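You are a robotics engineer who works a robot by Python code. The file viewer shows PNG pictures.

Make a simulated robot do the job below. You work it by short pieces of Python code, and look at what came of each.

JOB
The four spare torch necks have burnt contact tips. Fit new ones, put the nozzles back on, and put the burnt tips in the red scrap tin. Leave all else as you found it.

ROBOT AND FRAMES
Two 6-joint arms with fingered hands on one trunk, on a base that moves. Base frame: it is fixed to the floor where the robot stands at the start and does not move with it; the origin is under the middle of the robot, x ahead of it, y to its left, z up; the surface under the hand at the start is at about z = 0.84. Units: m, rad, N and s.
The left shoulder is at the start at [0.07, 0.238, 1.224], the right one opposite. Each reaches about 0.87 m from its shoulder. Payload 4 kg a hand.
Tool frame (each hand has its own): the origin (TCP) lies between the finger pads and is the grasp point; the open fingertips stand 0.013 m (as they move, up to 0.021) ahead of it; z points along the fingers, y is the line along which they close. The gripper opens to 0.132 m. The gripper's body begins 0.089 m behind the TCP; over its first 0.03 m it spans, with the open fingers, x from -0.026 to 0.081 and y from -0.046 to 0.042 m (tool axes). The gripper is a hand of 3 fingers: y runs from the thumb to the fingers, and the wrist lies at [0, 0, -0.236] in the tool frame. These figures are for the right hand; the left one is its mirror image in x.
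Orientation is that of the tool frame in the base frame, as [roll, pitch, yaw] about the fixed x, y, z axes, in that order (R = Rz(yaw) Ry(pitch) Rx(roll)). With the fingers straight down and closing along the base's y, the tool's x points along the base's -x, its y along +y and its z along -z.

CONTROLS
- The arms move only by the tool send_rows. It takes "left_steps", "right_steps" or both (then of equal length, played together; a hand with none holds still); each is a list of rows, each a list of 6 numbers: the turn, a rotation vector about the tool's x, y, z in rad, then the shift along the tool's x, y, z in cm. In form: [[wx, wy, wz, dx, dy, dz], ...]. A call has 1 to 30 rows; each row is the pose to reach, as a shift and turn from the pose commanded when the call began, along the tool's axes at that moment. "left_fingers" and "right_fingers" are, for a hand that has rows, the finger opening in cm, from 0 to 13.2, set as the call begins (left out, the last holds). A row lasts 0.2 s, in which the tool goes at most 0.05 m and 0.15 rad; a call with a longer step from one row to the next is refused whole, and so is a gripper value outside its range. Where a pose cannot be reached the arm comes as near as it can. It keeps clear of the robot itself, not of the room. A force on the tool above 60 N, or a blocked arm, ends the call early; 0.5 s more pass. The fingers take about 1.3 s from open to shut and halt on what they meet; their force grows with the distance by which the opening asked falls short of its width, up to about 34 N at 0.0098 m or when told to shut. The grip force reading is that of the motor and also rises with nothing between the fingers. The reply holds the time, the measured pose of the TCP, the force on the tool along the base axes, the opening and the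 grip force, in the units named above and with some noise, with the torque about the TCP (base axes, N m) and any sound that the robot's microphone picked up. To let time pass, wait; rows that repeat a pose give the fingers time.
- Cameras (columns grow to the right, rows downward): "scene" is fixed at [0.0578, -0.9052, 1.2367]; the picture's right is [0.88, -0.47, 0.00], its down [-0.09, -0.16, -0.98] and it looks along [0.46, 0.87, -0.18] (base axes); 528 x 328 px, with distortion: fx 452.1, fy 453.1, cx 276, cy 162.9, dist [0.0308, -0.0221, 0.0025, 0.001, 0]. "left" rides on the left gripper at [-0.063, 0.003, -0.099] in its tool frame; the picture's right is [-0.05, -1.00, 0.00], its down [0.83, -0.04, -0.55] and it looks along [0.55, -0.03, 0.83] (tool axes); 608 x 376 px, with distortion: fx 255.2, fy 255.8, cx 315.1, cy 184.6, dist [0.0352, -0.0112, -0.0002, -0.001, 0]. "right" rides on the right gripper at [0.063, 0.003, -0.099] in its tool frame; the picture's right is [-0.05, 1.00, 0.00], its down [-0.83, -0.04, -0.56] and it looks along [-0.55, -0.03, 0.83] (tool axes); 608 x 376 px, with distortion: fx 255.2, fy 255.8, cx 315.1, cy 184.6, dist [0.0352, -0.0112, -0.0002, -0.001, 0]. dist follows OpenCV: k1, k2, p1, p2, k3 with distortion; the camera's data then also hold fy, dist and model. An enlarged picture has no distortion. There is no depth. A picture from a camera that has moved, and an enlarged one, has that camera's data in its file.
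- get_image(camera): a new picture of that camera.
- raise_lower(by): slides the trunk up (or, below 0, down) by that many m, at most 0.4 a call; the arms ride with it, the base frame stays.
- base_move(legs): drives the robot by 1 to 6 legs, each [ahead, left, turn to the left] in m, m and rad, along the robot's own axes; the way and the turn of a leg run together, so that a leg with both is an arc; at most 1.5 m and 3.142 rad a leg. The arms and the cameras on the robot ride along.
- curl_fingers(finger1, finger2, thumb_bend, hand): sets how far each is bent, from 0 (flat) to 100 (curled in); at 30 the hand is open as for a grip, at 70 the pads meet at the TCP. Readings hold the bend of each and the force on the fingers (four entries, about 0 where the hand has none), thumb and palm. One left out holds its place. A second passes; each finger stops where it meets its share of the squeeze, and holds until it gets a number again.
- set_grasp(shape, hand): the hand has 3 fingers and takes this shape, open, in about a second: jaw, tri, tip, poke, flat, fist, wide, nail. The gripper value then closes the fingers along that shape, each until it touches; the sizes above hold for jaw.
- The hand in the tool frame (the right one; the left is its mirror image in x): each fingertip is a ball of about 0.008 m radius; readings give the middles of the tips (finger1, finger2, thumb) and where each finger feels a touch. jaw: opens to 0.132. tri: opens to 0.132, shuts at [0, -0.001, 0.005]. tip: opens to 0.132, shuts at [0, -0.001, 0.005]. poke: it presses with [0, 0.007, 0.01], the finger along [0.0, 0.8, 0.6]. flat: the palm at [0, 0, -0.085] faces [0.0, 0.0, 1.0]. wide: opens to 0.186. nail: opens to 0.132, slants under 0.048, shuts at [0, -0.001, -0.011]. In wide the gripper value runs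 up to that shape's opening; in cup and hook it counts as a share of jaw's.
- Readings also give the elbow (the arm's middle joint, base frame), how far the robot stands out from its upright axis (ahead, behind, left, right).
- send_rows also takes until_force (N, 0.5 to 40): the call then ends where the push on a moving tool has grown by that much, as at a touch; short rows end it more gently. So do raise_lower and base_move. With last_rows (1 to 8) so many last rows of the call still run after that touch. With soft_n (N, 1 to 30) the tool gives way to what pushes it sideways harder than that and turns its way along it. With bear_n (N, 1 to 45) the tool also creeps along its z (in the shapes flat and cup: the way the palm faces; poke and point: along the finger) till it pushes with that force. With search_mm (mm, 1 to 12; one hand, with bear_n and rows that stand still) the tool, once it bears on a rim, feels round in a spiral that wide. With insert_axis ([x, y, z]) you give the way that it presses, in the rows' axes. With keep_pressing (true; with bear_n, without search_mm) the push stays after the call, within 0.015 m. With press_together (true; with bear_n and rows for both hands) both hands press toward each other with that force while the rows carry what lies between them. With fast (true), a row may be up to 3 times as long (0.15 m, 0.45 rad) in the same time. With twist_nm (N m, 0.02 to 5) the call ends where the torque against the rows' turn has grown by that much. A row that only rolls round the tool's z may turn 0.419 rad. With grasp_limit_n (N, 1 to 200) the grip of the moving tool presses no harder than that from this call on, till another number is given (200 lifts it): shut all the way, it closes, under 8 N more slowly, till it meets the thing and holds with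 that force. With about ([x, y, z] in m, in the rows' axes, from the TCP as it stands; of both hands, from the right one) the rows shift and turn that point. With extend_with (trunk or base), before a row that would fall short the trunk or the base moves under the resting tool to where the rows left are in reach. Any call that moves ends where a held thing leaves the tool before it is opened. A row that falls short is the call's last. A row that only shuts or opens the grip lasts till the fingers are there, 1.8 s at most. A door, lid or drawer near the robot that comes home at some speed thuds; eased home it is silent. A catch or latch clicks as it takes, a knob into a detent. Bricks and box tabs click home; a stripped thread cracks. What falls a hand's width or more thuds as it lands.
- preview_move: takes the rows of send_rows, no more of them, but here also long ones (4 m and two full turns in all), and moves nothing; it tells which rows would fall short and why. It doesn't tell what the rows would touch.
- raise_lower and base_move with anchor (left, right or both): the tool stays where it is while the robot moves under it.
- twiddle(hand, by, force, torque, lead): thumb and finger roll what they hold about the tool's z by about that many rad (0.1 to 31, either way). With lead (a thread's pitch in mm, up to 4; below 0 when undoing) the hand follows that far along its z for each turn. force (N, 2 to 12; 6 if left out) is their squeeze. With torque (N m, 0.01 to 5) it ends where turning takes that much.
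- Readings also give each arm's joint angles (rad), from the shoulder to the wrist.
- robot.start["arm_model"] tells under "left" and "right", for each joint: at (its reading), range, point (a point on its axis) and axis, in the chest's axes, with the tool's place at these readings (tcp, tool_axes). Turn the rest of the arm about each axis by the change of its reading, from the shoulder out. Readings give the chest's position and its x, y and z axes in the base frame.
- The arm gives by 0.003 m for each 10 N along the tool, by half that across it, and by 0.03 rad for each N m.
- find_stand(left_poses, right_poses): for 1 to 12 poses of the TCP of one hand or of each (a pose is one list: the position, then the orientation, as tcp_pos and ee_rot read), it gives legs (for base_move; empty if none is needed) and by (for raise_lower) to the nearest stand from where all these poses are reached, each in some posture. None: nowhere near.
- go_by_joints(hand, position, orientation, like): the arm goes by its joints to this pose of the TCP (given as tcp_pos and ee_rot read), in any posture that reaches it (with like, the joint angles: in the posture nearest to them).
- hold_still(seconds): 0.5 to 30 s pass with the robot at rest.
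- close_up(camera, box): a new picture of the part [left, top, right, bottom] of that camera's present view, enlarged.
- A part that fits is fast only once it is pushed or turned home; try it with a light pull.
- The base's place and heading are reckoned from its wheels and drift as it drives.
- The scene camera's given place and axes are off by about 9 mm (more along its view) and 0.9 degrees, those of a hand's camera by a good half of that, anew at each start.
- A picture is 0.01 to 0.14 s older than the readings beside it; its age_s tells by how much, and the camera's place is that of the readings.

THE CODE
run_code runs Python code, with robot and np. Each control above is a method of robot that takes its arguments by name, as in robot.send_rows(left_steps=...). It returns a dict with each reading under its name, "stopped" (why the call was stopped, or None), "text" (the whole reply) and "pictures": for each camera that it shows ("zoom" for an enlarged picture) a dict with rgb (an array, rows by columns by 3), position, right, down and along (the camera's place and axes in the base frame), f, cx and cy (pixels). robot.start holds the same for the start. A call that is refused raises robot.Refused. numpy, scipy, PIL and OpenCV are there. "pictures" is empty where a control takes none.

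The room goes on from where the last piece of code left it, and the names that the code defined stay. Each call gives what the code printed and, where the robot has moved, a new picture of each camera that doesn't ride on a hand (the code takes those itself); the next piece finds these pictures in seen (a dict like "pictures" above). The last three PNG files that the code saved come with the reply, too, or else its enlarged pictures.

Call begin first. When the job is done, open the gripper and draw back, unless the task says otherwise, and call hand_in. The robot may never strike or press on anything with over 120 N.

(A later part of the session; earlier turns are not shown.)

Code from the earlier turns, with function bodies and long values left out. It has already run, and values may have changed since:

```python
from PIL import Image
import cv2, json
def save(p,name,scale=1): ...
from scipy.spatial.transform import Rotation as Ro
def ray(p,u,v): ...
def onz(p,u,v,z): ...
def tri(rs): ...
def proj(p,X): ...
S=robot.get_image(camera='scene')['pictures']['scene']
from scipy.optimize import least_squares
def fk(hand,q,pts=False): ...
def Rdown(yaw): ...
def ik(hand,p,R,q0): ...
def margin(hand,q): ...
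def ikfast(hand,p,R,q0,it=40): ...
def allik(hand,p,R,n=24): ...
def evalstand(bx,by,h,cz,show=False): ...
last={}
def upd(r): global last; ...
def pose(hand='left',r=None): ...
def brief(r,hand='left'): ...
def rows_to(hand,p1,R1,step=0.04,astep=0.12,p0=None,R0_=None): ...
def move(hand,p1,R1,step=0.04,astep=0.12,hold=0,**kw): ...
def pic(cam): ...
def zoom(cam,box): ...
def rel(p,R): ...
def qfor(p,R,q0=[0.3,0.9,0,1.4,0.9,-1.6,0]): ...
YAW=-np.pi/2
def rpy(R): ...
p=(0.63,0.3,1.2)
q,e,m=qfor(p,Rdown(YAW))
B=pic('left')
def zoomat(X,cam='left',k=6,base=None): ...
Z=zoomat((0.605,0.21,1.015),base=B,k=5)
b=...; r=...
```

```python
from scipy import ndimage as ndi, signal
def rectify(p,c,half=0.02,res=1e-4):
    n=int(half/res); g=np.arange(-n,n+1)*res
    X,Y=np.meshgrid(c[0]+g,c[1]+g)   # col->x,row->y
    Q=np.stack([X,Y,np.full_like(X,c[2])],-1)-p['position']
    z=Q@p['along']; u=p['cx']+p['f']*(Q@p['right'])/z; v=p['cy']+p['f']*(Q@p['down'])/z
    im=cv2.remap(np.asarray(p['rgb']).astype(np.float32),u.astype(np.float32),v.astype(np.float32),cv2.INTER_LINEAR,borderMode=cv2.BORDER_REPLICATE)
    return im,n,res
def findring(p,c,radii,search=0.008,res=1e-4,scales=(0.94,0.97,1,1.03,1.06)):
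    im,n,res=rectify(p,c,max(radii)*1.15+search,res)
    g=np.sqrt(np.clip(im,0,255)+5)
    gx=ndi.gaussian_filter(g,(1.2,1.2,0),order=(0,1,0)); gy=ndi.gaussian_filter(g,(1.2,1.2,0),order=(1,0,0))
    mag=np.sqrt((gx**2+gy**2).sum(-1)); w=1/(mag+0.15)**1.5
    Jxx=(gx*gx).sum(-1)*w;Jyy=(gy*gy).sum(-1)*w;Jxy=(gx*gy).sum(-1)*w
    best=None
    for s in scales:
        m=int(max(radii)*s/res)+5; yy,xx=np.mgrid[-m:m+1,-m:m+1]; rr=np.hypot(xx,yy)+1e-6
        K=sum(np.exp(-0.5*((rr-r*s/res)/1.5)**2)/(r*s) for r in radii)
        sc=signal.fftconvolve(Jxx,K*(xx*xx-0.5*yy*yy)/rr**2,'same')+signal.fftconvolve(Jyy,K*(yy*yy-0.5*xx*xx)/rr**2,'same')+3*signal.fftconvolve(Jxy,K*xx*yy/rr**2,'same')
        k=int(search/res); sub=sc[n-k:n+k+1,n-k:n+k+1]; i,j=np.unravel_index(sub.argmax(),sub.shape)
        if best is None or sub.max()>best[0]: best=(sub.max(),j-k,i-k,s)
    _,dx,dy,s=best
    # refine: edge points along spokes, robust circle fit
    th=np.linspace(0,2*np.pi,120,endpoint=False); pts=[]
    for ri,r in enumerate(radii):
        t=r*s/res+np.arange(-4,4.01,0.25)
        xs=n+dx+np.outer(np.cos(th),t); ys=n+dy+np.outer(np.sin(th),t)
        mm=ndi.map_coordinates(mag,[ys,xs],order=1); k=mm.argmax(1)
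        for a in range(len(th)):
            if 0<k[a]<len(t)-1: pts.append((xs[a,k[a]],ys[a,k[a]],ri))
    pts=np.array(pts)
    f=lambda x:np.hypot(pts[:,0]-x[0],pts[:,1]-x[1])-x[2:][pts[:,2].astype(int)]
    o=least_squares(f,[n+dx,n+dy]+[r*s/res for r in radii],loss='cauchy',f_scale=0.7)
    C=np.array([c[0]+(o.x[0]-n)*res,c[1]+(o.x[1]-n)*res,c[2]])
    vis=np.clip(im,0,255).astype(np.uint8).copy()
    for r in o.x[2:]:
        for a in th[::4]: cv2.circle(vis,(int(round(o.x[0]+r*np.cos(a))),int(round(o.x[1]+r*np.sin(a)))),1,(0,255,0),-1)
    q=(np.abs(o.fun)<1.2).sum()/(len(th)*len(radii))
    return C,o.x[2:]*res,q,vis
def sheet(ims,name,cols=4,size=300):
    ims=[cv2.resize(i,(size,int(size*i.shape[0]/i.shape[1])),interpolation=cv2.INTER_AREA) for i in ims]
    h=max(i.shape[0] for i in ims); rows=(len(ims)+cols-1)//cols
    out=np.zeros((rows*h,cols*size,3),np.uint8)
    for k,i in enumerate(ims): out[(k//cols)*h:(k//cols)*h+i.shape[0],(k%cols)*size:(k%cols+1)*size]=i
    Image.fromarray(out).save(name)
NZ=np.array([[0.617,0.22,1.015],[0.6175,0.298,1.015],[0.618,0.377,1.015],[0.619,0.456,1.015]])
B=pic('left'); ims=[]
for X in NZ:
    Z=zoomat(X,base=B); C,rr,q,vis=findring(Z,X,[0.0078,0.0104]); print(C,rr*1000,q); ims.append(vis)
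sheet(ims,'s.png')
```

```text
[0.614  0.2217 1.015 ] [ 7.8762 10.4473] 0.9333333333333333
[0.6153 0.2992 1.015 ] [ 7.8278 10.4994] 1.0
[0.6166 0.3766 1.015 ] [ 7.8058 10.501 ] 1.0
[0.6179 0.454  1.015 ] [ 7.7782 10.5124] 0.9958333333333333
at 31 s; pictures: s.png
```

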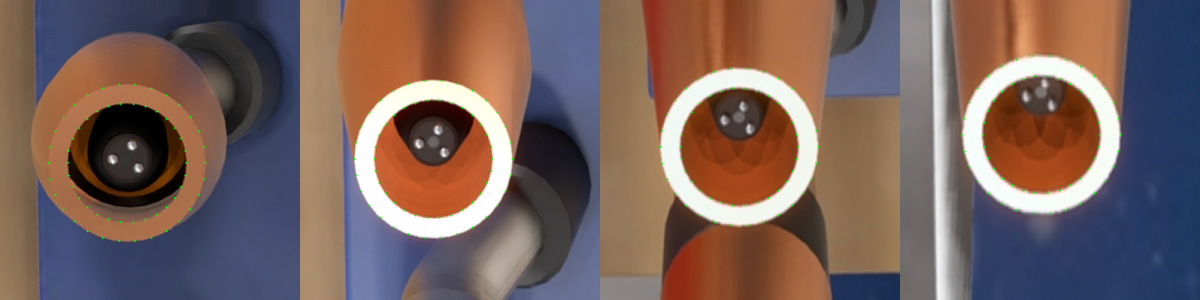

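```python
def goto(p1,R1,hand='left',tol=0.0004,tries=3,step=0.04,astep=0.14,**kw):
    rows=rows_to(hand,p1,R1,step,astep)
    while len(rows)>28:
        r=upd(robot.send_rows(**{hand+'_steps':rows[:28]},**kw))
        if r['stopped']: brief(r,hand); return r
        rows=rows_to(hand,p1,R1,step,astep)
    r=move(hand,p1,R1,step,astep,hold=2,**kw)
    for k in range(tries):
        if r['stopped']: brief(r,hand); return r
        p,R=pose(hand); e=np.linalg.norm(p-p1); ea=np.linalg.norm(Ro.from_matrix(R.T@R1).as_rotvec())
        if e<tol and ea<0.005: break
        if e>0.01: print('FAR',e); brief(r,hand); return r
        r=move(hand,p1,R1,hold=2,**kw)
    return r
def camR(p): return np.array([p['right'],p['down'],p['along']]).T
OBS=[]; MOUNT=[]
def observe(targets,radii,tag,search=0.008):
    B=pic('left'); p,R=pose(); MOUNT.append((R.T@(B['position']-p),R.T@camR(B))); ims=[]
    for i,X in targets:
        u,v=proj(B,X)
        if not(25<u<583 and 22<v<354): continue
        Z=zoomat(X,base=B); C,rr,q,vis=findring(Z,X,radii,search)
        if q>0.8:
            OBS.append(dict(id=i,pos=Z['position'].copy(),R=camR(Z),C=C,rr=rr,tag=tag)); ims.append(vis)
        print('  ',tag,i,C,(rr*1000).round(2),round(q,2))
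    return ims
NZ=np.array([[0.614,0.2217,1.015],[0.6153,0.2992,1.015],[0.6166,0.3766,1.015],[0.6179,0.454,1.015]])
views=[((0.615,0.26,1.07),YAW),((0.615,0.33,1.07),YAW+1.2),((0.615,0.33,1.07),YAW+2.5),((0.615,0.36,1.13),YAW+2.5),((0.615,0.33,1.1),YAW+1.57),((0.615,0.33,1.07),YAW),((0.615,0.33,1.07),YAW-1.57),((0.615,0.36,1.07),YAW-2.5),((0.615,0.40,1.12),YAW-2.4),((0.615,0.40,1.07),YAW-1.0)]
ims=[]
for k,(p,y) in enumerate(views):
    q,e,m=qfor(p,Rdown(y),last['left_joint angles'])
    if e>1e-3 or abs(q[6])>2.95: print('skip',k,q,e); continue
    r=goto(np.array(p),Rdown(y),tol=0.003); print(k,pose()[0]-p,r['left_joint angles'])
    if r['stopped']: break
    ims+=observe(list(enumerate(NZ)),[0.0078,0.0105],k)
sheet(ims,'s.png',8,150)
```

```text
0 [ 0.0001 -0.0003  0.0004] [-0.072, 1.077, 0.0, 1.744, 1.07, -1.58, 0.157]
   0 0 [0.6149 0.2206 1.015 ] [ 7.84 10.37] 0.94
   0 1 [0.6162 0.2976 1.015 ] [ 7.8  10.42] 1.0
   0 2 [0.6176 0.3747 1.015 ] [ 7.79 10.45] 1.0
   0 3 [0.6189 0.4517 1.015 ] [ 7.75 10.47] 0.97
1 [-0.0013  0.0001 -0.0009] [-0.063, 1.164, 0.0, 1.529, 1.171, -1.494, 1.164]
   1 0 [0.6113 0.2242 1.015 ] [ 7.87 10.42] 1.0
   1 1 [0.6127 0.3015 1.015 ] [ 7.89 10.41] 0.95
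   1 2 [0.6141 0.3788 1.015 ] [ 7.87 10.44] 1.0
   1 3 [0.6213 0.462  1.015 ] [ 7.75 10.59] 0.23
2 [0.     0.0014 0.0001] [-0.065, 1.166, 0.0, 1.531, 1.168, -1.487, 2.466]
   2 0 [0.6107 0.2216 1.015 ] [ 7.8  10.38] 0.99
   2 1 [0.6121 0.2985 1.015 ] [ 7.83 10.39] 0.99
   2 2 [0.6134 0.3755 1.015 ] [ 7.85 10.37] 0.97
3 [0.0007 0.0008 0.0003] [-0.103, 1.379, 0.0, 1.511, 1.384, -1.454, 2.443]
   3 0 [0.6114 0.2215 1.015 ] [ 7.85 10.45] 0.96
   3 1 [0.6129 0.299  1.015 ] [ 7.89 10.48] 0.95
   3 2 [0.6143 0.3766 1.015 ] [ 7.89 10.45] 0.97
4 [-0.0007 -0.0016 -0.001 ] [-0.101, 1.274, 0.0, 1.588, 1.271, -1.475, 1.59]
   4 0 [0.6115 0.2224 1.015 ] [ 7.86 10.43] 1.0
   4 1 [0.6127 0.2998 1.015 ] [ 7.89 10.42] 0.96
   4 2 [0.6139 0.3773 1.015 ] [ 7.87 10.46] 1.0
   4 3 [0.6151 0.4548 1.015 ] [ 7.87 10.46] 1.0
5 [-0.0009  0.0001  0.0016] [-0.07, 1.169, 0.0, 1.541, 1.168, -1.487, -0.023]
   5 1 [0.6158 0.301  1.015 ] [ 7.83 10.37] 0.97
   5 2 [0.6172 0.3778 1.015 ] [ 7.77 10.4 ] 1.0
   5 3 [0.6186 0.4547 1.015 ] [ 7.76 10.43] 0.97
6 [-0.0004 -0.0004  0.0013] [-0.068, 1.168, 0.0, 1.539, 1.168, -1.489, -1.593]
   6 0 [0.6162 0.2214 1.015 ] [ 7.83 10.36] 0.85
   6 1 [0.6175 0.2984 1.015 ] [ 7.83 10.36] 1.0
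   6 2 [0.6187 0.3753 1.015 ] [ 7.82 10.36] 1.0
   6 3 [0.6199 0.4521 1.015 ] [ 7.81 10.37] 0.98
7 [-0.0004 -0.0004  0.0001] [-0.03, 1.166, 0.0, 1.436, 1.171, -1.484, -2.618]
   7 0 [0.614  0.2216 1.015 ] [ 7.81 10.36] 0.96
   7 1 [0.6153 0.2985 1.015 ] [ 7.82 10.35] 0.95
   7 2 [0.6165 0.3753 1.015 ] [ 7.81 10.34] 0.98
8 [0.     0.0007 0.0013] [0.028, 1.274, 0.0, 1.346, 1.274, -1.532, -2.611]
   8 0 [0.6137 0.221  1.015 ] [ 7.85 10.43] 0.97
   8 1 [0.6151 0.2984 1.015 ] [ 7.88 10.45] 0.95
   8 2 [0.6165 0.3759 1.015 ] [ 7.89 10.47] 0.97
   8 3 [0.618  0.4535 1.015 ] [ 7.91 10.48] 0.97
9 [ 0.0003 -0.0015 -0.0017] [0.075, 1.126, 0.0, 1.264, 1.124, -1.513, -1.271]
   9 2 [0.6176 0.3779 1.015 ] [ 7.83 10.36] 0.99
   9 3 [0.6189 0.4548 1.015 ] [ 7.81 10.38] 1.0
at 58 s; pictures: scene, s.png
```

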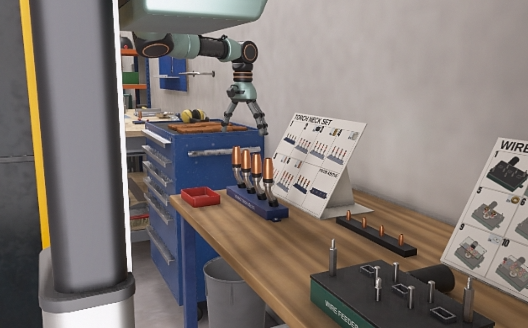

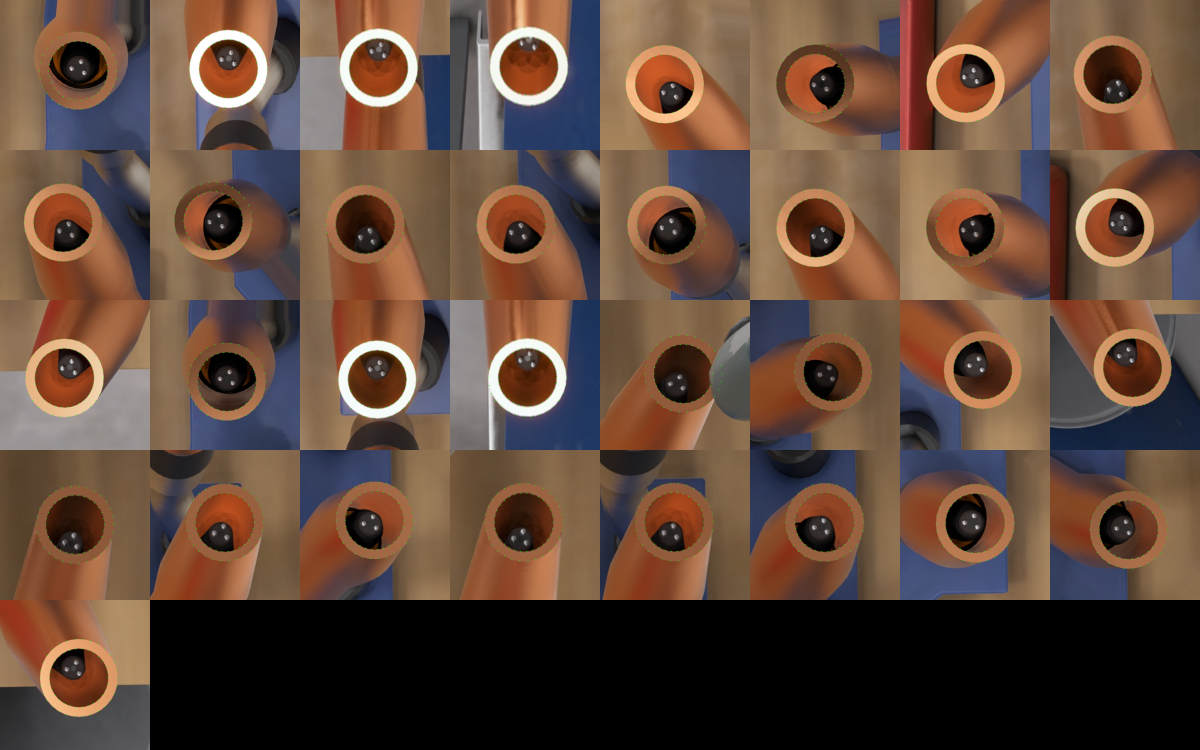

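```python
def tilt(ax,a): return Ro.from_euler(ax,a).as_matrix()
views=[((0.615,0.36,1.10),tilt('y',-0.45)@Rdown(YAW)),((0.615,0.33,1.10),tilt('x',0.4)@Rdown(YAW)),((0.615,0.33,1.10),tilt('x',-0.35)@Rdown(YAW)),((0.60,0.33,1.10),tilt('y',0.2)@Rdown(YAW))]
ims=[]
for k,(p,R) in enumerate(views):
    q,e,m=qfor(p,R,last['left_joint angles'])
    if e>1e-3 or m<0.05: print('skip',k,q,e); continue
    pv=robot.preview_move(left_steps=rows_to('left',p,R))['text']
    if 'short' in pv.split('\n')[0] and 'would fall short' in pv: print(pv); continue
    r=goto(np.array(p),R,tol=0.004); print(k,pose()[0]-p,r['left_joint angles'])
    if r['stopped']: break
    ims+=observe(list(enumerate(NZ)),[0.0078,0.0105],20+k)
r=goto(np.array((0.615,0.3,1.10)),Rdown(YAW),tol=0.003)
def solve(OBS,nid):
    def res(x):
        dR=Ro.from_rotvec(x[:3]).as_matrix(); P=x[6:].reshape(-1,3); out=[]
        for o in OBS:
            dc=o['R'].T@(o['C']-o['pos']); dc/=np.linalg.norm(dc)
            org=o['pos']+o['R']@x[3:6]; d=o['R']@dR@dc
            v=P[o['id']]-org; out.append(v-d*(v@d))
        return np.r_[np.ravel(out)*1000,x[3:6]*1000/30]
    s=least_squares(res,np.r_[np.zeros(6),np.ravel(nid)],loss='soft_l1',f_scale=0.3)
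    return s
s=solve(OBS,NZ); print(s.x[:6]); print(s.x[6:].reshape(-1,3))
E=s.fun[:-3].reshape(-1,3)
for o,e in zip(OBS,E): print(o['tag'],o['id'],e.round(2))
print('rms',np.sqrt((E**2).sum(1).mean()))
```

```text
skip 0 [-0.2665  1.2577  0.      1.7156  1.2655 -0.9637  0.0837] 0.1031520814362417
1 [-0.0005 -0.0001  0.0015] [-0.063, 1.068, 0.0, 1.819, 0.675, -1.705, 0.183]
   21 2 [0.6184 0.3759 1.015 ] [ 7.8  10.44] 1.0
   21 3 [0.6197 0.453  1.015 ] [ 7.74 10.5 ] 0.95
2 [0.0009 0.0012 0.0009] [0.101, 1.157, 0.0, 1.237, 1.484, -1.639, -0.3]
   22 1 [0.6151 0.3024 1.015 ] [ 7.82 10.36] 0.98
   22 2 [0.6165 0.3793 1.015 ] [ 7.8  10.38] 1.0
   22 3 [0.6179 0.4562 1.015 ] [ 7.78 10.42] 1.0
3 [-0.0022  0.0003 -0.0012] [0.15, 1.04, 0.0, 1.463, 1.009, -1.866, -0.094]
   23 1 [0.6147 0.3021 1.015 ] [ 7.84 10.38] 0.96
   23 2 [0.6161 0.3791 1.015 ] [ 7.79 10.42] 1.0
   23 3 [0.6176 0.456  1.015 ] [ 7.76 10.44] 1.0
[-0.0062  0.0032 -0.0017  0.0006 -0.0054 -0.0016]
[[0.6138 0.2181 1.0082]
 [0.6148 0.2981 1.0079]
 [0.6159 0.378  1.0079]
 [0.6171 0.4575 1.0085]]
0 0 [-0.11  1.11  0.17]
0 1 [-0.27  0.65  0.43]
0 2 [-0.27  0.01  0.03]
0 3 [-0.26 -0.16 -0.25]
1 0 [ 0.68 -0.38 -0.06]
1 1 [ 0.5  -0.52 -0.16]
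1 2 [ 0.32 -0.73 -0.44]
2 0 [ 0.92 -0.   -0.25]
2 1 [ 0.67 -0.11 -0.11]
2 2 [ 0.54 -0.23 -0.12]
3 0 [-0.11 -0.04  0.02]
3 1 [-0.47 -0.1   0.1 ]
3 2 [-0.65 -0.23  0.12]
4 0 [-0.16  0.11 -0.05]
4 1 [-0.15  0.23 -0.02]
4 2 [-0.01  0.15  0.03]
4 3 [-0.08  0.12  0.11]
5 1 [-0.14  0.31  0.06]
5 2 [-0.18  0.14  0.08]
5 3 [-0.19 -0.04 -0.08]
6 0 [-0.52 -0.42  0.07]
6 1 [-0.62 -0.14 -0.22]
6 2 [-0.59  0.   -0.22]
6 3 [-0.33  0.04 -0.06]
7 0 [-0.27 -0.13  0.02]
7 1 [-0.32 -0.22  0.04]
7 2 [-0.14 -0.24  0.01]
8 0 [ 0.29  0.07 -0.05]
8 1 [ 0.08  0.2  -0.14]
8 2 [ 0.03  0.28 -0.08]
8 3 [ 0.16 -0.09  0.05]
9 2 [0.38 1.08 0.25]
9 3 [0.41 0.56 0.5 ]
21 2 [-1.39  0.67  0.64]
21 3 [-1.3   0.55  0.77]
22 1 [ 0.84  0.13 -0.02]
22 2 [0.67 0.11 0.05]
22 3 [ 0.58 -0.16 -0.09]
23 1 [ 1.49 -0.89 -0.25]
23 2 [ 1.28 -0.6  -0.42]
23 3 [ 1.09 -0.47 -0.51]
rms 0.7804377589824674
at 68 s; pictures: scene, 148_zoom.png, 149_zoom.png, 150_zoom.png
```

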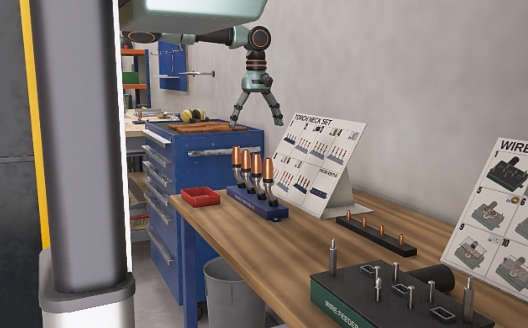

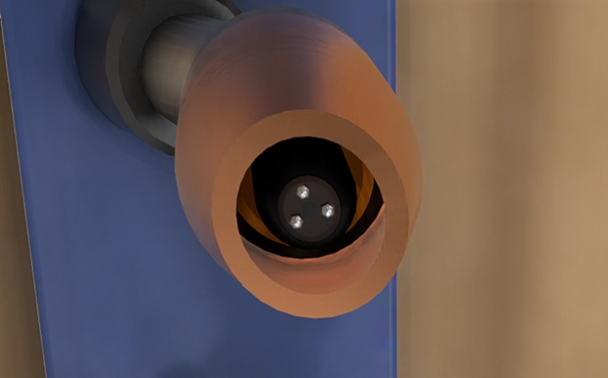

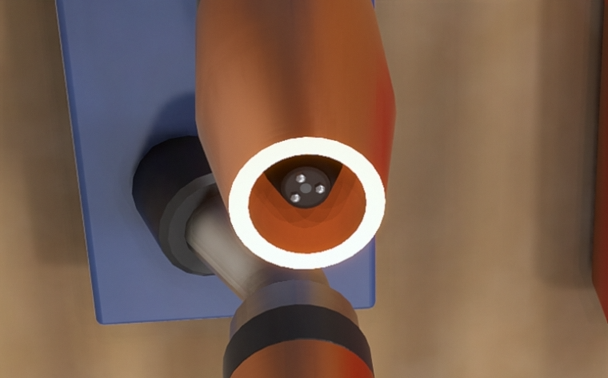

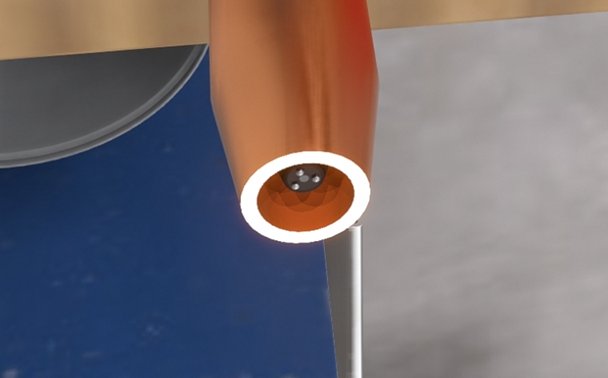

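```python
CAL=s.x[:6].copy(); NZ=s.x[6:].reshape(-1,3).copy()
def fix(p):
    p=dict(p); R=camR(p); p['position']=p['position']+R@CAL[3:6]; R=R@Ro.from_rotvec(CAL[:3]).as_matrix()
    p['right'],p['down'],p['along']=R.T; return p
def lpic(): return fix(pic('left'))
def lzoom(X,k=6,base=None): return fix(zoomat(X,base=base or lpic(),k=k))
MT=np.mean([m[0] for m in MOUNT],0); MR=Ro.from_matrix([m[1] for m in MOUNT]).mean().as_matrix(); print(MT,MR)
B=lpic(); save(B,'b.png',2)
Z=zoom('left',[150,60,260,200]); Z['rgb']=np.rot90(Z['rgb'],-1); save(Z,'z1.png',2)
Z=zoom('scene',[440,140,528,290]); save(Z,'z2.png',2)
```

```text
[-0.0626  0.0038 -0.0986] [[-0.052   0.8306  0.5545]
 [-0.9986 -0.0433 -0.0289]
 [ 0.     -0.5553  0.8317]]
at 68 s; pictures: b.png, z1.png, z2.png
```

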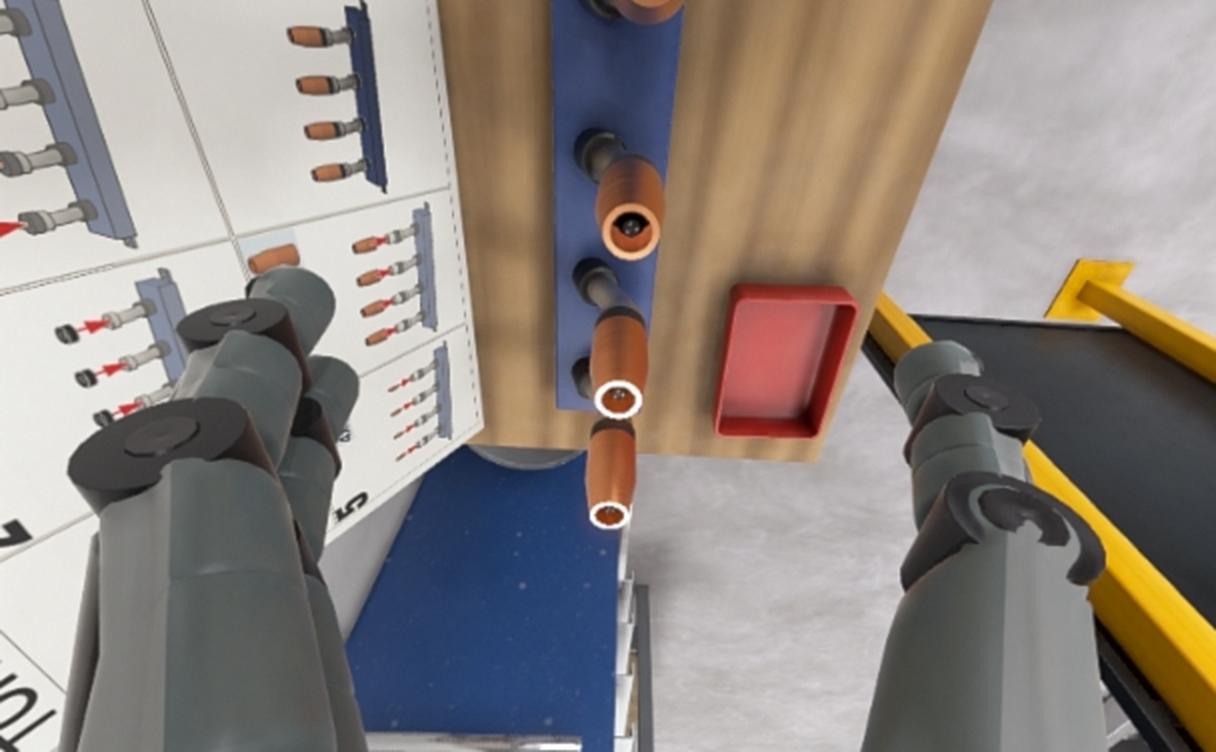

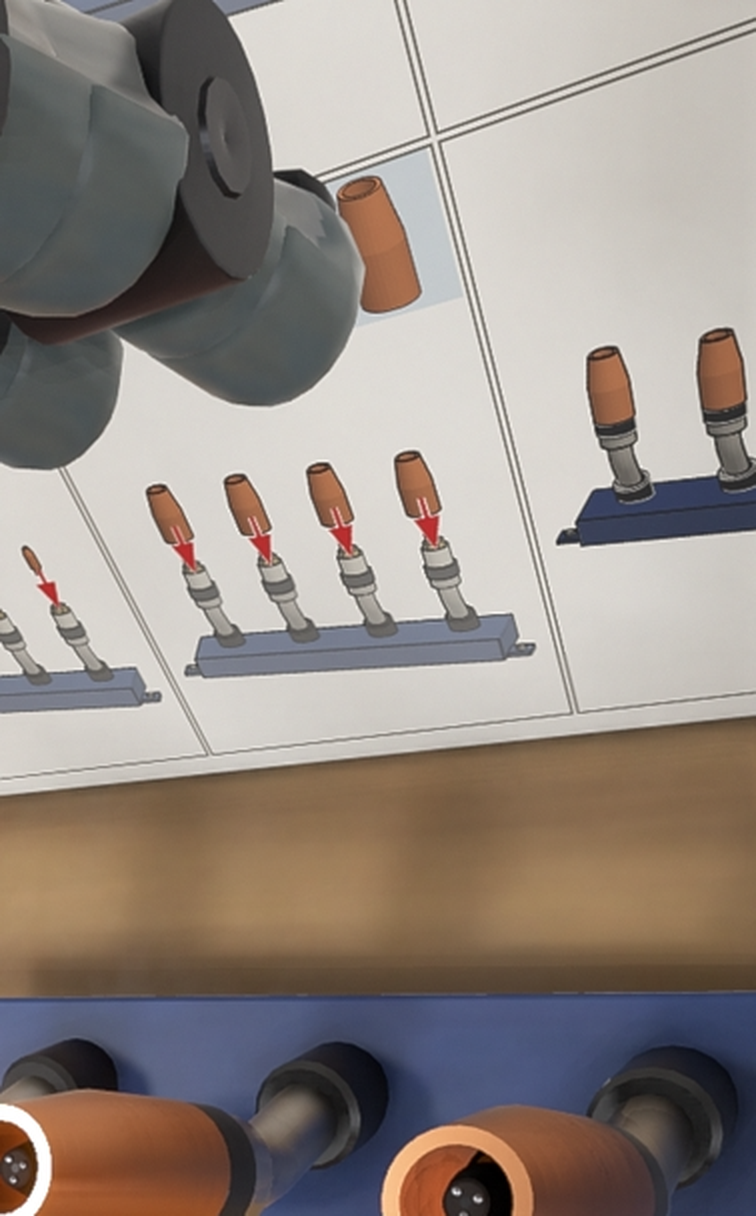

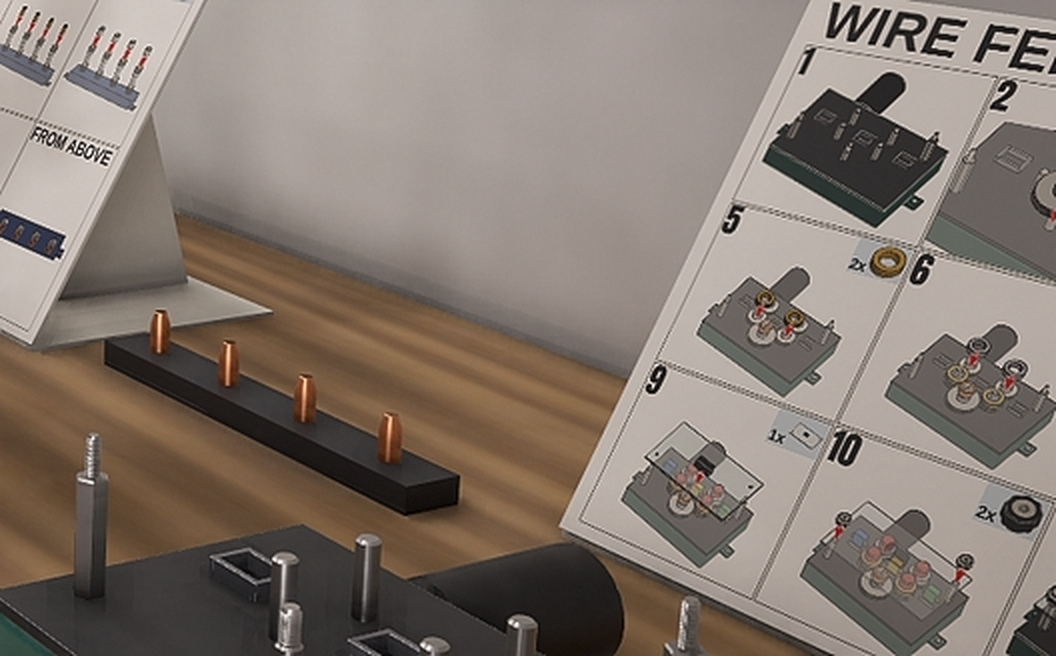

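```python
def fingers(cm,n=1,hand='left',**kw):
    return upd(robot.send_rows(**{hand+'_steps':[[0,0,0,0,0,0]]*n,hand+'_fingers':cm},**kw))
def szoom(X,k=6): 
    return zoomat(X,cam='scene',k=k,base=S)
ims=[];ims2=[]
for sh in ['tip','tri','nail','jaw']:
    r=upd(robot.set_grasp(shape=sh,hand='left'))
    for w in [4.5,1.2]:
        r=fingers(w,2); print(sh,w,r['left_gripper_width'],r['left_fingertips'],r['left_bend'])
        ims.append(szoom(pose()[0]+[0,0,0.03],5)['rgb']); ims2.append(pic('left')['rgb'])
sheet(ims,'s1.png',4,400); sheet(ims2,'s2.png',4,400)
r=fingers(6,2)
```

```text
tip 4.5 0.0453 [[-0.0121, 0.0296, 0.0051], [0.0124, 0.03, 0.0044], [-0.0001, -0.0311, 0.0038]] [57.0, 57.0, 56.0]
tip 1.2 0.0113 [[-0.0124, 0.0113, 0.0047], [0.0121, 0.0119, 0.0055], [0.0, -0.0116, 0.0029]] [68.0, 68.0, 67.0]
tri 4.5 0.0441 [[-0.0122, 0.0293, 0.0043], [0.0125, 0.0286, 0.0051], [0.0007, -0.0309, 0.0036]] [57.0, 57.0, 56.0]
tri 1.2 0.0108 [[-0.0126, 0.0127, 0.0045], [0.0112, 0.0129, 0.0044], [0.0007, -0.015, 0.0039]] [67.0, 67.0, 66.0]
nail 4.5 0.0423 [[-0.0119, 0.0295, -0.0111], [0.0121, 0.0312, -0.0107], [0.0004, -0.0315, -0.012]] [60.0, 60.0, 42.0]
nail 1.2 0.0119 [[-0.0126, 0.0128, -0.011], [0.0124, 0.0119, -0.0113], [0.0, -0.0147, -0.0115]] [72.0, 72.0, 56.0]
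jaw 4.5 0.044 [[-0.0122, 0.0297, 0.006], [0.0118, 0.0301, 0.0063], [0.0001, -0.0315, 0.004]] [57.0, 57.0, 56.0]
jaw 1.2 0.011 [[-0.0123, 0.0088, 0.003], [0.0121, 0.0092, 0.0029], [0.0001, -0.008, 0.0019]] [70.0, 70.0, 68.0]
at 89 s; pictures: scene, s1.png, s2.png
```

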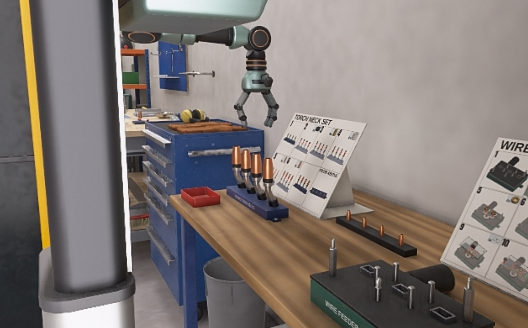

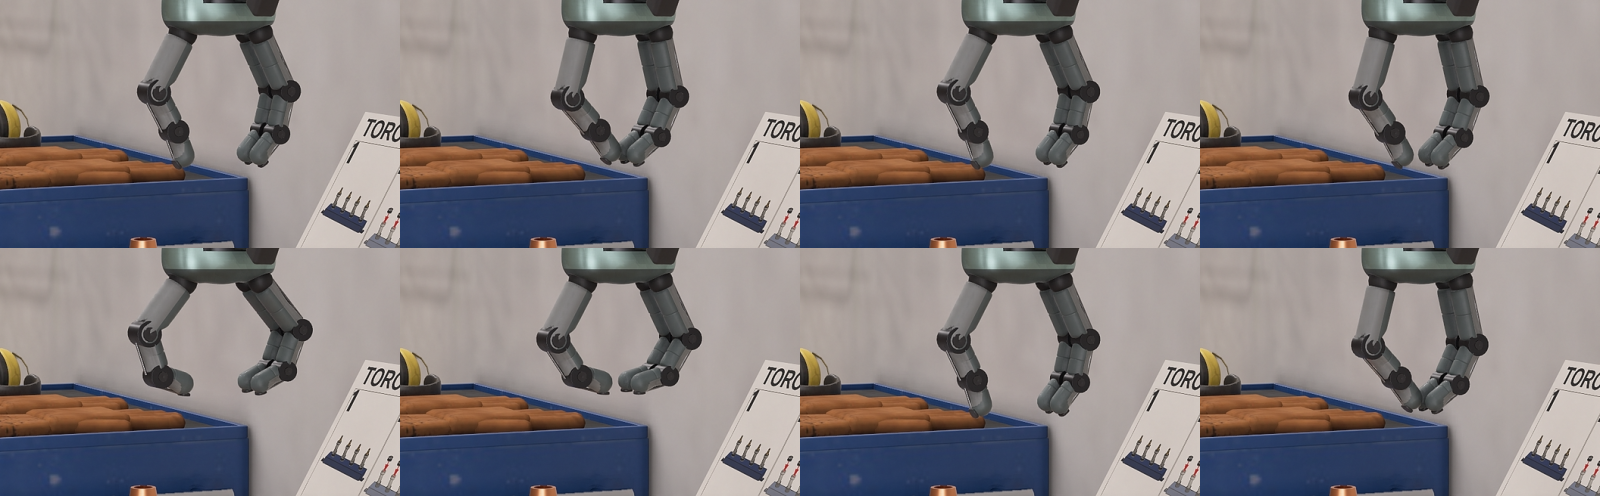

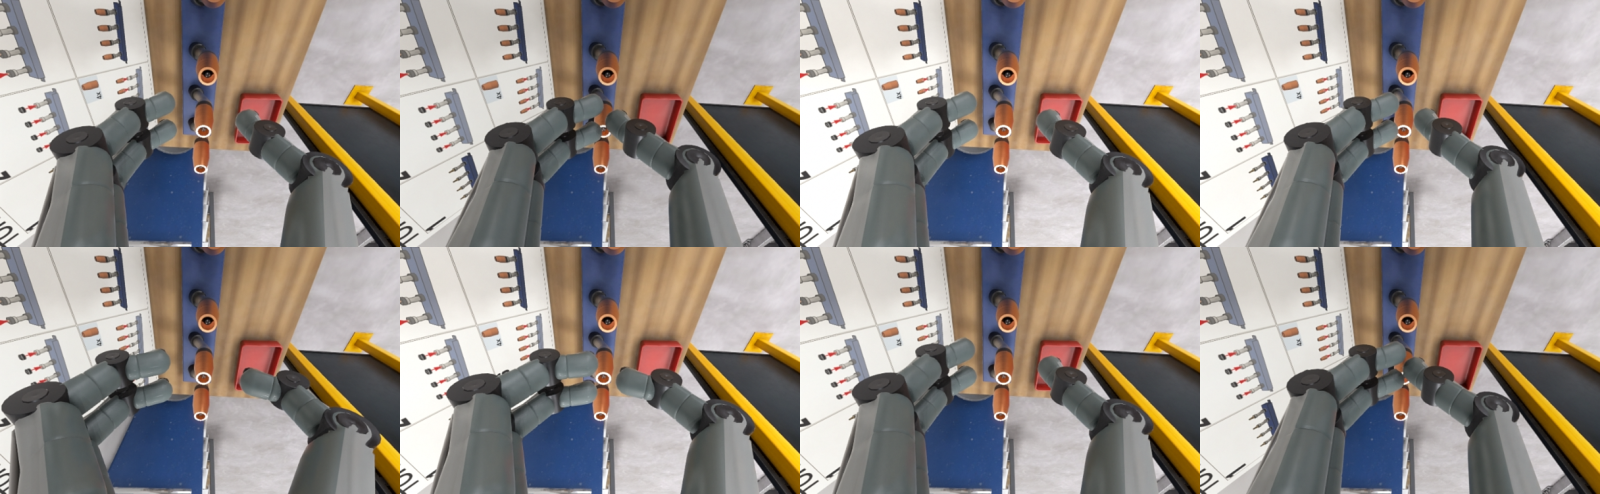

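```python
RD=Rdown(YAW)
def ringat(X,radii,search=0.005,k=6,**kw):
    Z=lzoom(X,k); C,rr,q,vis=findring(Z,X,radii,search,**kw); return C,rr,q,vis
def intool(X):
    p,R=pose(); return R.T@(np.array(X)-p)
r=upd(robot.set_grasp(shape='tri',hand='left')); r=fingers(5.0,2)
r=goto(NZ[0]+[0,0,0.06],RD); 
r=goto(NZ[0]+[-0.0012,0,0.025],RD); brief(r)
C,rr,q,vis=ringat(NZ[0],[0.0081,0.0108]); print(C,rr*1000,q,intool(C))
r=goto(np.array([C[0]-0.0012,C[1],0.975]),RD,step=0.01,until_force=4); brief(r)
C2,rr,q,vis=ringat(NZ[0],[0.0081,0.0108]); print(C2,rr*1000,q,intool(C2))
save(lpic(),'b.png',2); save(szoom(NZ[0]-[0,0,0.03]),'z.png',2)
```

```text
t=98.3 left p [0.6121 0.2169 1.0323] rpy [-3.137  0.002  1.565] F [-0.6, -0.3, -0.2] T [0.01, 0.01, 0.01] w 0.0492 g 0.0 stop: None
   >> left joints allow a turn about the tool's z of: [3.142, -2.793]
[0.6144 0.217  1.0082] [ 8.0803 10.7237] 0.9958333333333333 [0.0001 0.0024 0.0241]
t=103.6 left p [0.6141 0.2179 0.9728] rpy [3.14  0.    1.573] F [-0.2, -0.1, 0.0] T [0.0, -0.01, 0.0] w 0.0492 g 0.1 stop: None
   >> left joints allow a turn about the tool's z of: [2.967, -2.967]
[0.6138 0.2165 1.0082] [ 8.0778 10.7191] 1.0 [-0.0014 -0.0003 -0.0354]
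at 104 s; pictures: scene, b.png, z.png
```

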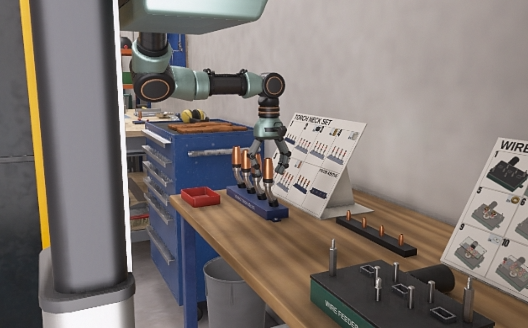

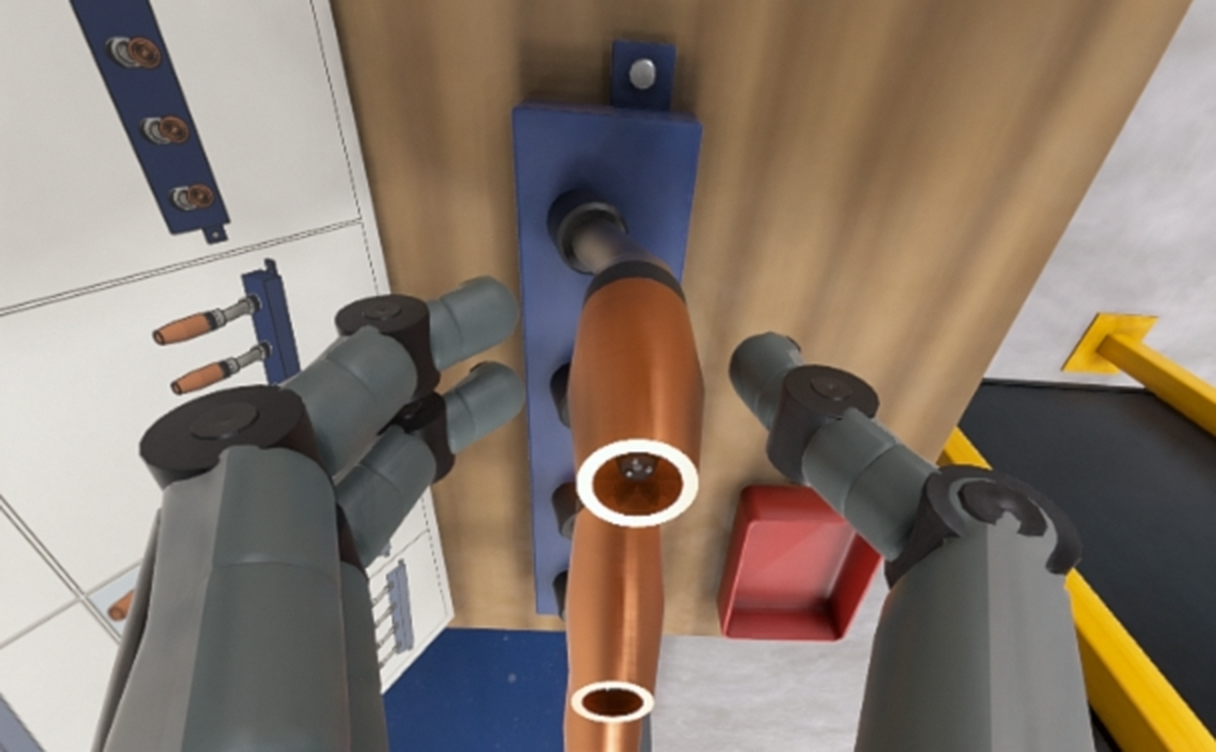

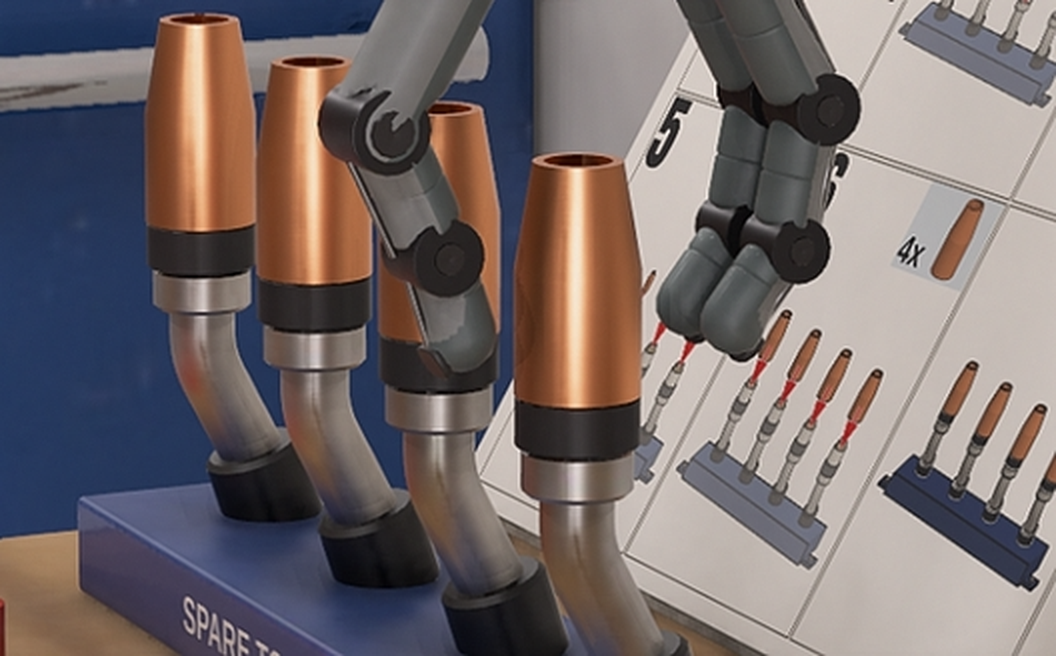

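```python
def step(d,w=(0,0,0),n=1,hold=2,hand='left',**kw):
    # d: base-frame shift (m), w: base-frame rotation vector
    p,R=pose(hand); dd=R.T@np.array(d,float)*100; ww=R.T@np.array(w,float)
    rows=[list(map(float,np.r_[ww*k/n,dd*k/n])) for k in range(1,n+1)]; rows+=[rows[-1]]*hold
    return upd(robot.send_rows(**{hand+'_steps':rows},**kw))
p0=pose()[0]
for d in [(0,0,0),(0,0,0)]+[(0,-.0004,0)]*5+[(0,.0004,0)]*5+[(-.0004,0,0)]*5+[(.0004,0,0)]*3+[(0,0,.0004)]*5:
    r=step(d); print(np.array(d)*1000,((pose()[0]-p0)*1000).round(1),r['left_ee_rot'],r['chest position'])
```

```text
[0 0 0] [-0.1  0.1  0. ] [3.14, 0.0, 1.573] [0.2092, -0.2391, 1.4722]
[0 0 0] [-0.1  0.1  0. ] [3.14, 0.0, 1.573] [0.2092, -0.2391, 1.4722]
[ 0.  -0.4  0. ] [1.7 0.  1.6] [3.14, 0.0, 1.573] [0.2092, -0.2391, 1.4722]
[ 0.  -0.4  0. ] [ 1.7 -0.1  1.6] [3.14, 0.0, 1.573] [0.2092, -0.2391, 1.4722]
[ 0.  -0.4  0. ] [ 0.2 -1.8  3.3] [3.14, 0.0, 1.573] [0.2092, -0.2391, 1.4722]
[ 0.  -0.4  0. ] [ 0.2 -1.7  3.3] [3.14, 0.0, 1.573] [0.2092, -0.2391, 1.4722]
[ 0.  -0.4  0. ] [ 0.5 -3.2  3.3] [3.14, 0.0, 1.573] [0.2092, -0.2391, 1.4722]
[0.  0.4 0. ] [ 0.5 -3.2  3.3] [3.14, 0.0, 1.573] [0.2092, -0.2391, 1.4722]
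[0.  0.4 0. ] [ 0.5 -3.2  3.3] [3.14, 0.0, 1.573] [0.2092, -0.2391, 1.4722]
[0.  0.4 0. ] [ 0.4 -1.   3.3] [3.14, 0.0, 1.573] [0.2092, -0.239, 1.4722]
[0.  0.4 0. ] [ 0.3 -1.4  3.1] [3.14, 0.0, 1.573] [0.2092, -0.239, 1.4723]
[0.  0.4 0. ] [ 0.4 -1.3  3.2] [3.14, 0.0, 1.573] [0.2092, -0.239, 1.4722]
[-0.4  0.   0. ] [ 0.4 -1.3  3.2] [3.14, 0.0, 1.573] [0.2092, -0.239, 1.4722]
[-0.4  0.   0. ] [-0.1 -2.2  3.1] [3.14, 0.002, 1.573] [0.2091, -0.239, 1.4722]
[-0.4  0.   0. ] [ 0.  -0.4  1.8] [-3.141, 0.0, 1.573] [0.2093, -0.2391, 1.4723]
[-0.4  0.   0. ] [-0.9  0.2  2.7] [3.14, 0.002, 1.573] [0.2092, -0.239, 1.4722]
[-0.4  0.   0. ] [-1.   0.4  2.6] [3.14, 0.0, 1.573] [0.2092, -0.239, 1.4722]
[0.4 0.  0. ] [-0.8 -0.9  2.6] [-3.141, 0.0, 1.573] [0.2093, -0.2391, 1.4723]
[0.4 0.  0. ] [-2.3  0.   1.6] [3.14, 0.002, 1.573] [0.2092, -0.239, 1.4722]
[0.4 0.  0. ] [-1.1 -0.7  2.3] [3.14, 0.0, 1.573] [0.2093, -0.2391, 1.4722]
[0.  0.  0.4] [-1.4 -1.2  2.4] [3.14, 0.0, 1.573] [0.2092, -0.2391, 1.4722]
[0.  0.  0.4] [-1.5 -0.6  3.6] [3.14, 0.002, 1.573] [0.2092, -0.239, 1.4722]
[0.  0.  0.4] [-1.5 -0.5  3.6] [3.14, 0.0, 1.573] [0.2092, -0.239, 1.4722]
[0.  0.  0.4] [ 0.1 -1.3  3.6] [3.14, 0.0, 1.573] [0.2092, -0.2391, 1.4722]
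[0.  0.  0.4] [-0.8 -1.4  3.9] [3.14, 0.0, 1.573] [0.2092, -0.2391, 1.4722]
at 121 s; pictures: scene
```

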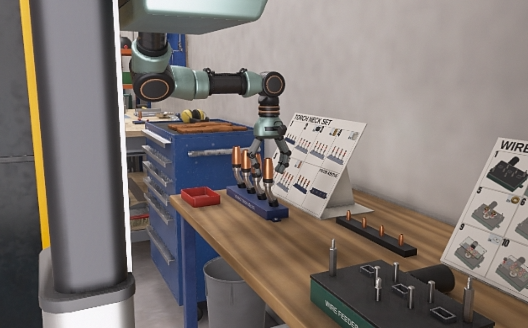

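```python
def settle(p1,R1,tol=0.0005,ztol=0.0012,n=14,gain=0.5,verbose=False,**kw):
    p1=np.array(p1,float)
    for k in range(n):
        p,R=pose(); e=p1-p; w=Ro.from_matrix(R1@R.T).as_rotvec()
        if np.hypot(*e[:2])<tol and abs(e[2])<ztol and np.linalg.norm(w)<0.008: break
        assert np.linalg.norm(e)<0.012,('far',e)
        g=gain if np.linalg.norm(e)<0.003 else 0.8
        r=step(e*g,w*0.6 if np.linalg.norm(w)>0.005 else (0,0,0),hold=1,**kw)
        if r['stopped']: brief(r); break
    e=p1-pose()[0]
    if verbose: print('settle',k,(e*1000).round(1))
    return last
def go(p1,R1=None,fine=False,**kw):
    R1=RD if R1 is None else R1
    r=goto(np.array(p1,float),R1,tries=0,**kw)
    if r['stopped']: brief(r); raise RuntimeError('stopped: '+str(r['stopped']))
    e=np.linalg.norm(pose()[0]-p1)
    if e>0.008: brief(r); raise RuntimeError('fell short %.4f'%e)
    if fine: r=settle(p1,R1,verbose=True)
    return r
def force(t=0.6):
    r=upd(robot.hold_still(seconds=t)); return np.array(r['left_ft_force']),np.array(r['left_ft_torque'])
settle((0.6126,0.2166,0.974),RD,verbose=True)
C2,rr,q,vis=ringat(NZ[0],[0.0081,0.0108]); print(C2,rr*1000,q,intool(C2))
print(force(1))
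r=fingers(0,3,grasp_limit_n=20); print(r['text'])
print(force(1))
C2,rr,q,vis=ringat(NZ[0],[0.0081,0.0108]); print(C2,rr*1000,q,intool(C2))
save(lpic(),'b.png',2); save(szoom(NZ[0]-[0,0,0.03]),'z.png',2)
```

```text
settle 3 [-0.1  0.3 -0.7]
[0.6153 0.2161 1.0082] [ 8.1323 10.7902] 1.0 [-0.0002  0.0026 -0.0335]
(array([ 0.1, -0.2, -0.2]), array([ 0.01, -0.01,  0.01]))
time: 126.0
left_tcp_pos: [0.6128, 0.216, 0.9743]
left_ee_rot: [3.14, 0.002, 1.573]
left_ft_force: [0.3, -1.0, 0.3]
left_mean force: [0.3, -0.35, 0.1]
left_ft_torque: [-0.04, -0.01, -0.01]
left_gripper_width: 0.0235
left_grip_force: 14.4
left_shape: tri
left_bend: [66.0, 64.0, 62.0]
left_finger forces: [4.5, 6.4, 0.0, 0.0, 10.1, 0.0]
left_fingertips: [[-0.0119, 0.0148, 0.0052], [0.0123, 0.0192, 0.0058], [-0.0001, -0.0211, 0.0023]]
left_touch: [[-0.0068, 0.0113, 0.0052], [0.0103, 0.0132, 0.0052], [0.0023, -0.0153, 0.004]]
left_joint angles: [-0.054, 0.735, 0.0, 1.649, 0.735, -1.573, 0.061]
left_elbow: [0.2956, 0.2131, 1.2331]
right_tcp_pos: [0.565, -0.6399, 1.4102]
right_ee_rot: [3.14, -0.002, 3.139]
right_ft_force: [-0.9, 0.3, -0.2]
right_mean force: [-0.2, 0.11, 0.1]
right_ft_torque: [-0.02, -0.02, -0.01]
right_gripper_width: 0.1318
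right_grip_force: 0.0
right_shape: jaw
right_bend: [30.0, 30.0, 30.0]
right_finger forces: [0.0, 0.0, 0.0, 0.0, 0.1, 0.1]
right_fingertips: [[0.0124, 0.0745, 0.0042], [-0.0119, 0.074, 0.0047], [0.0001, -0.075, 0.0033]]
right_joint angles: [0.227, 2.145, 0.0, 2.077, 2.182, -1.511, -1.154]
right_elbow: [0.2613, -0.7458, 1.6509]
left joints allow a turn about the tool's z of: [2.967, -2.793]
trunk travel left (down, up): [-0.919, 0.021]
robot x, y, heading: [0.2083, -0.2395, -0.008]
stands out: [0.463, 0.242, 0.528, 0.586]
chest position: [0.2095, -0.2392, 1.4722]
chest axes: [[1.0, -0.0045, -0.0017], [0.0045, 1.0, 0.0001], [0.0017, -0.0001, 1.0]]
(array([ 0.2, -2.1,  0. ]), array([-0.02, -0.02,  0.02]))
[0.6166 0.2162 1.0082] [ 8.1246 10.8082] 0.7 [ 0.0002  0.0038 -0.0339]
at 127 s; pictures: scene, b.png, z.png
```

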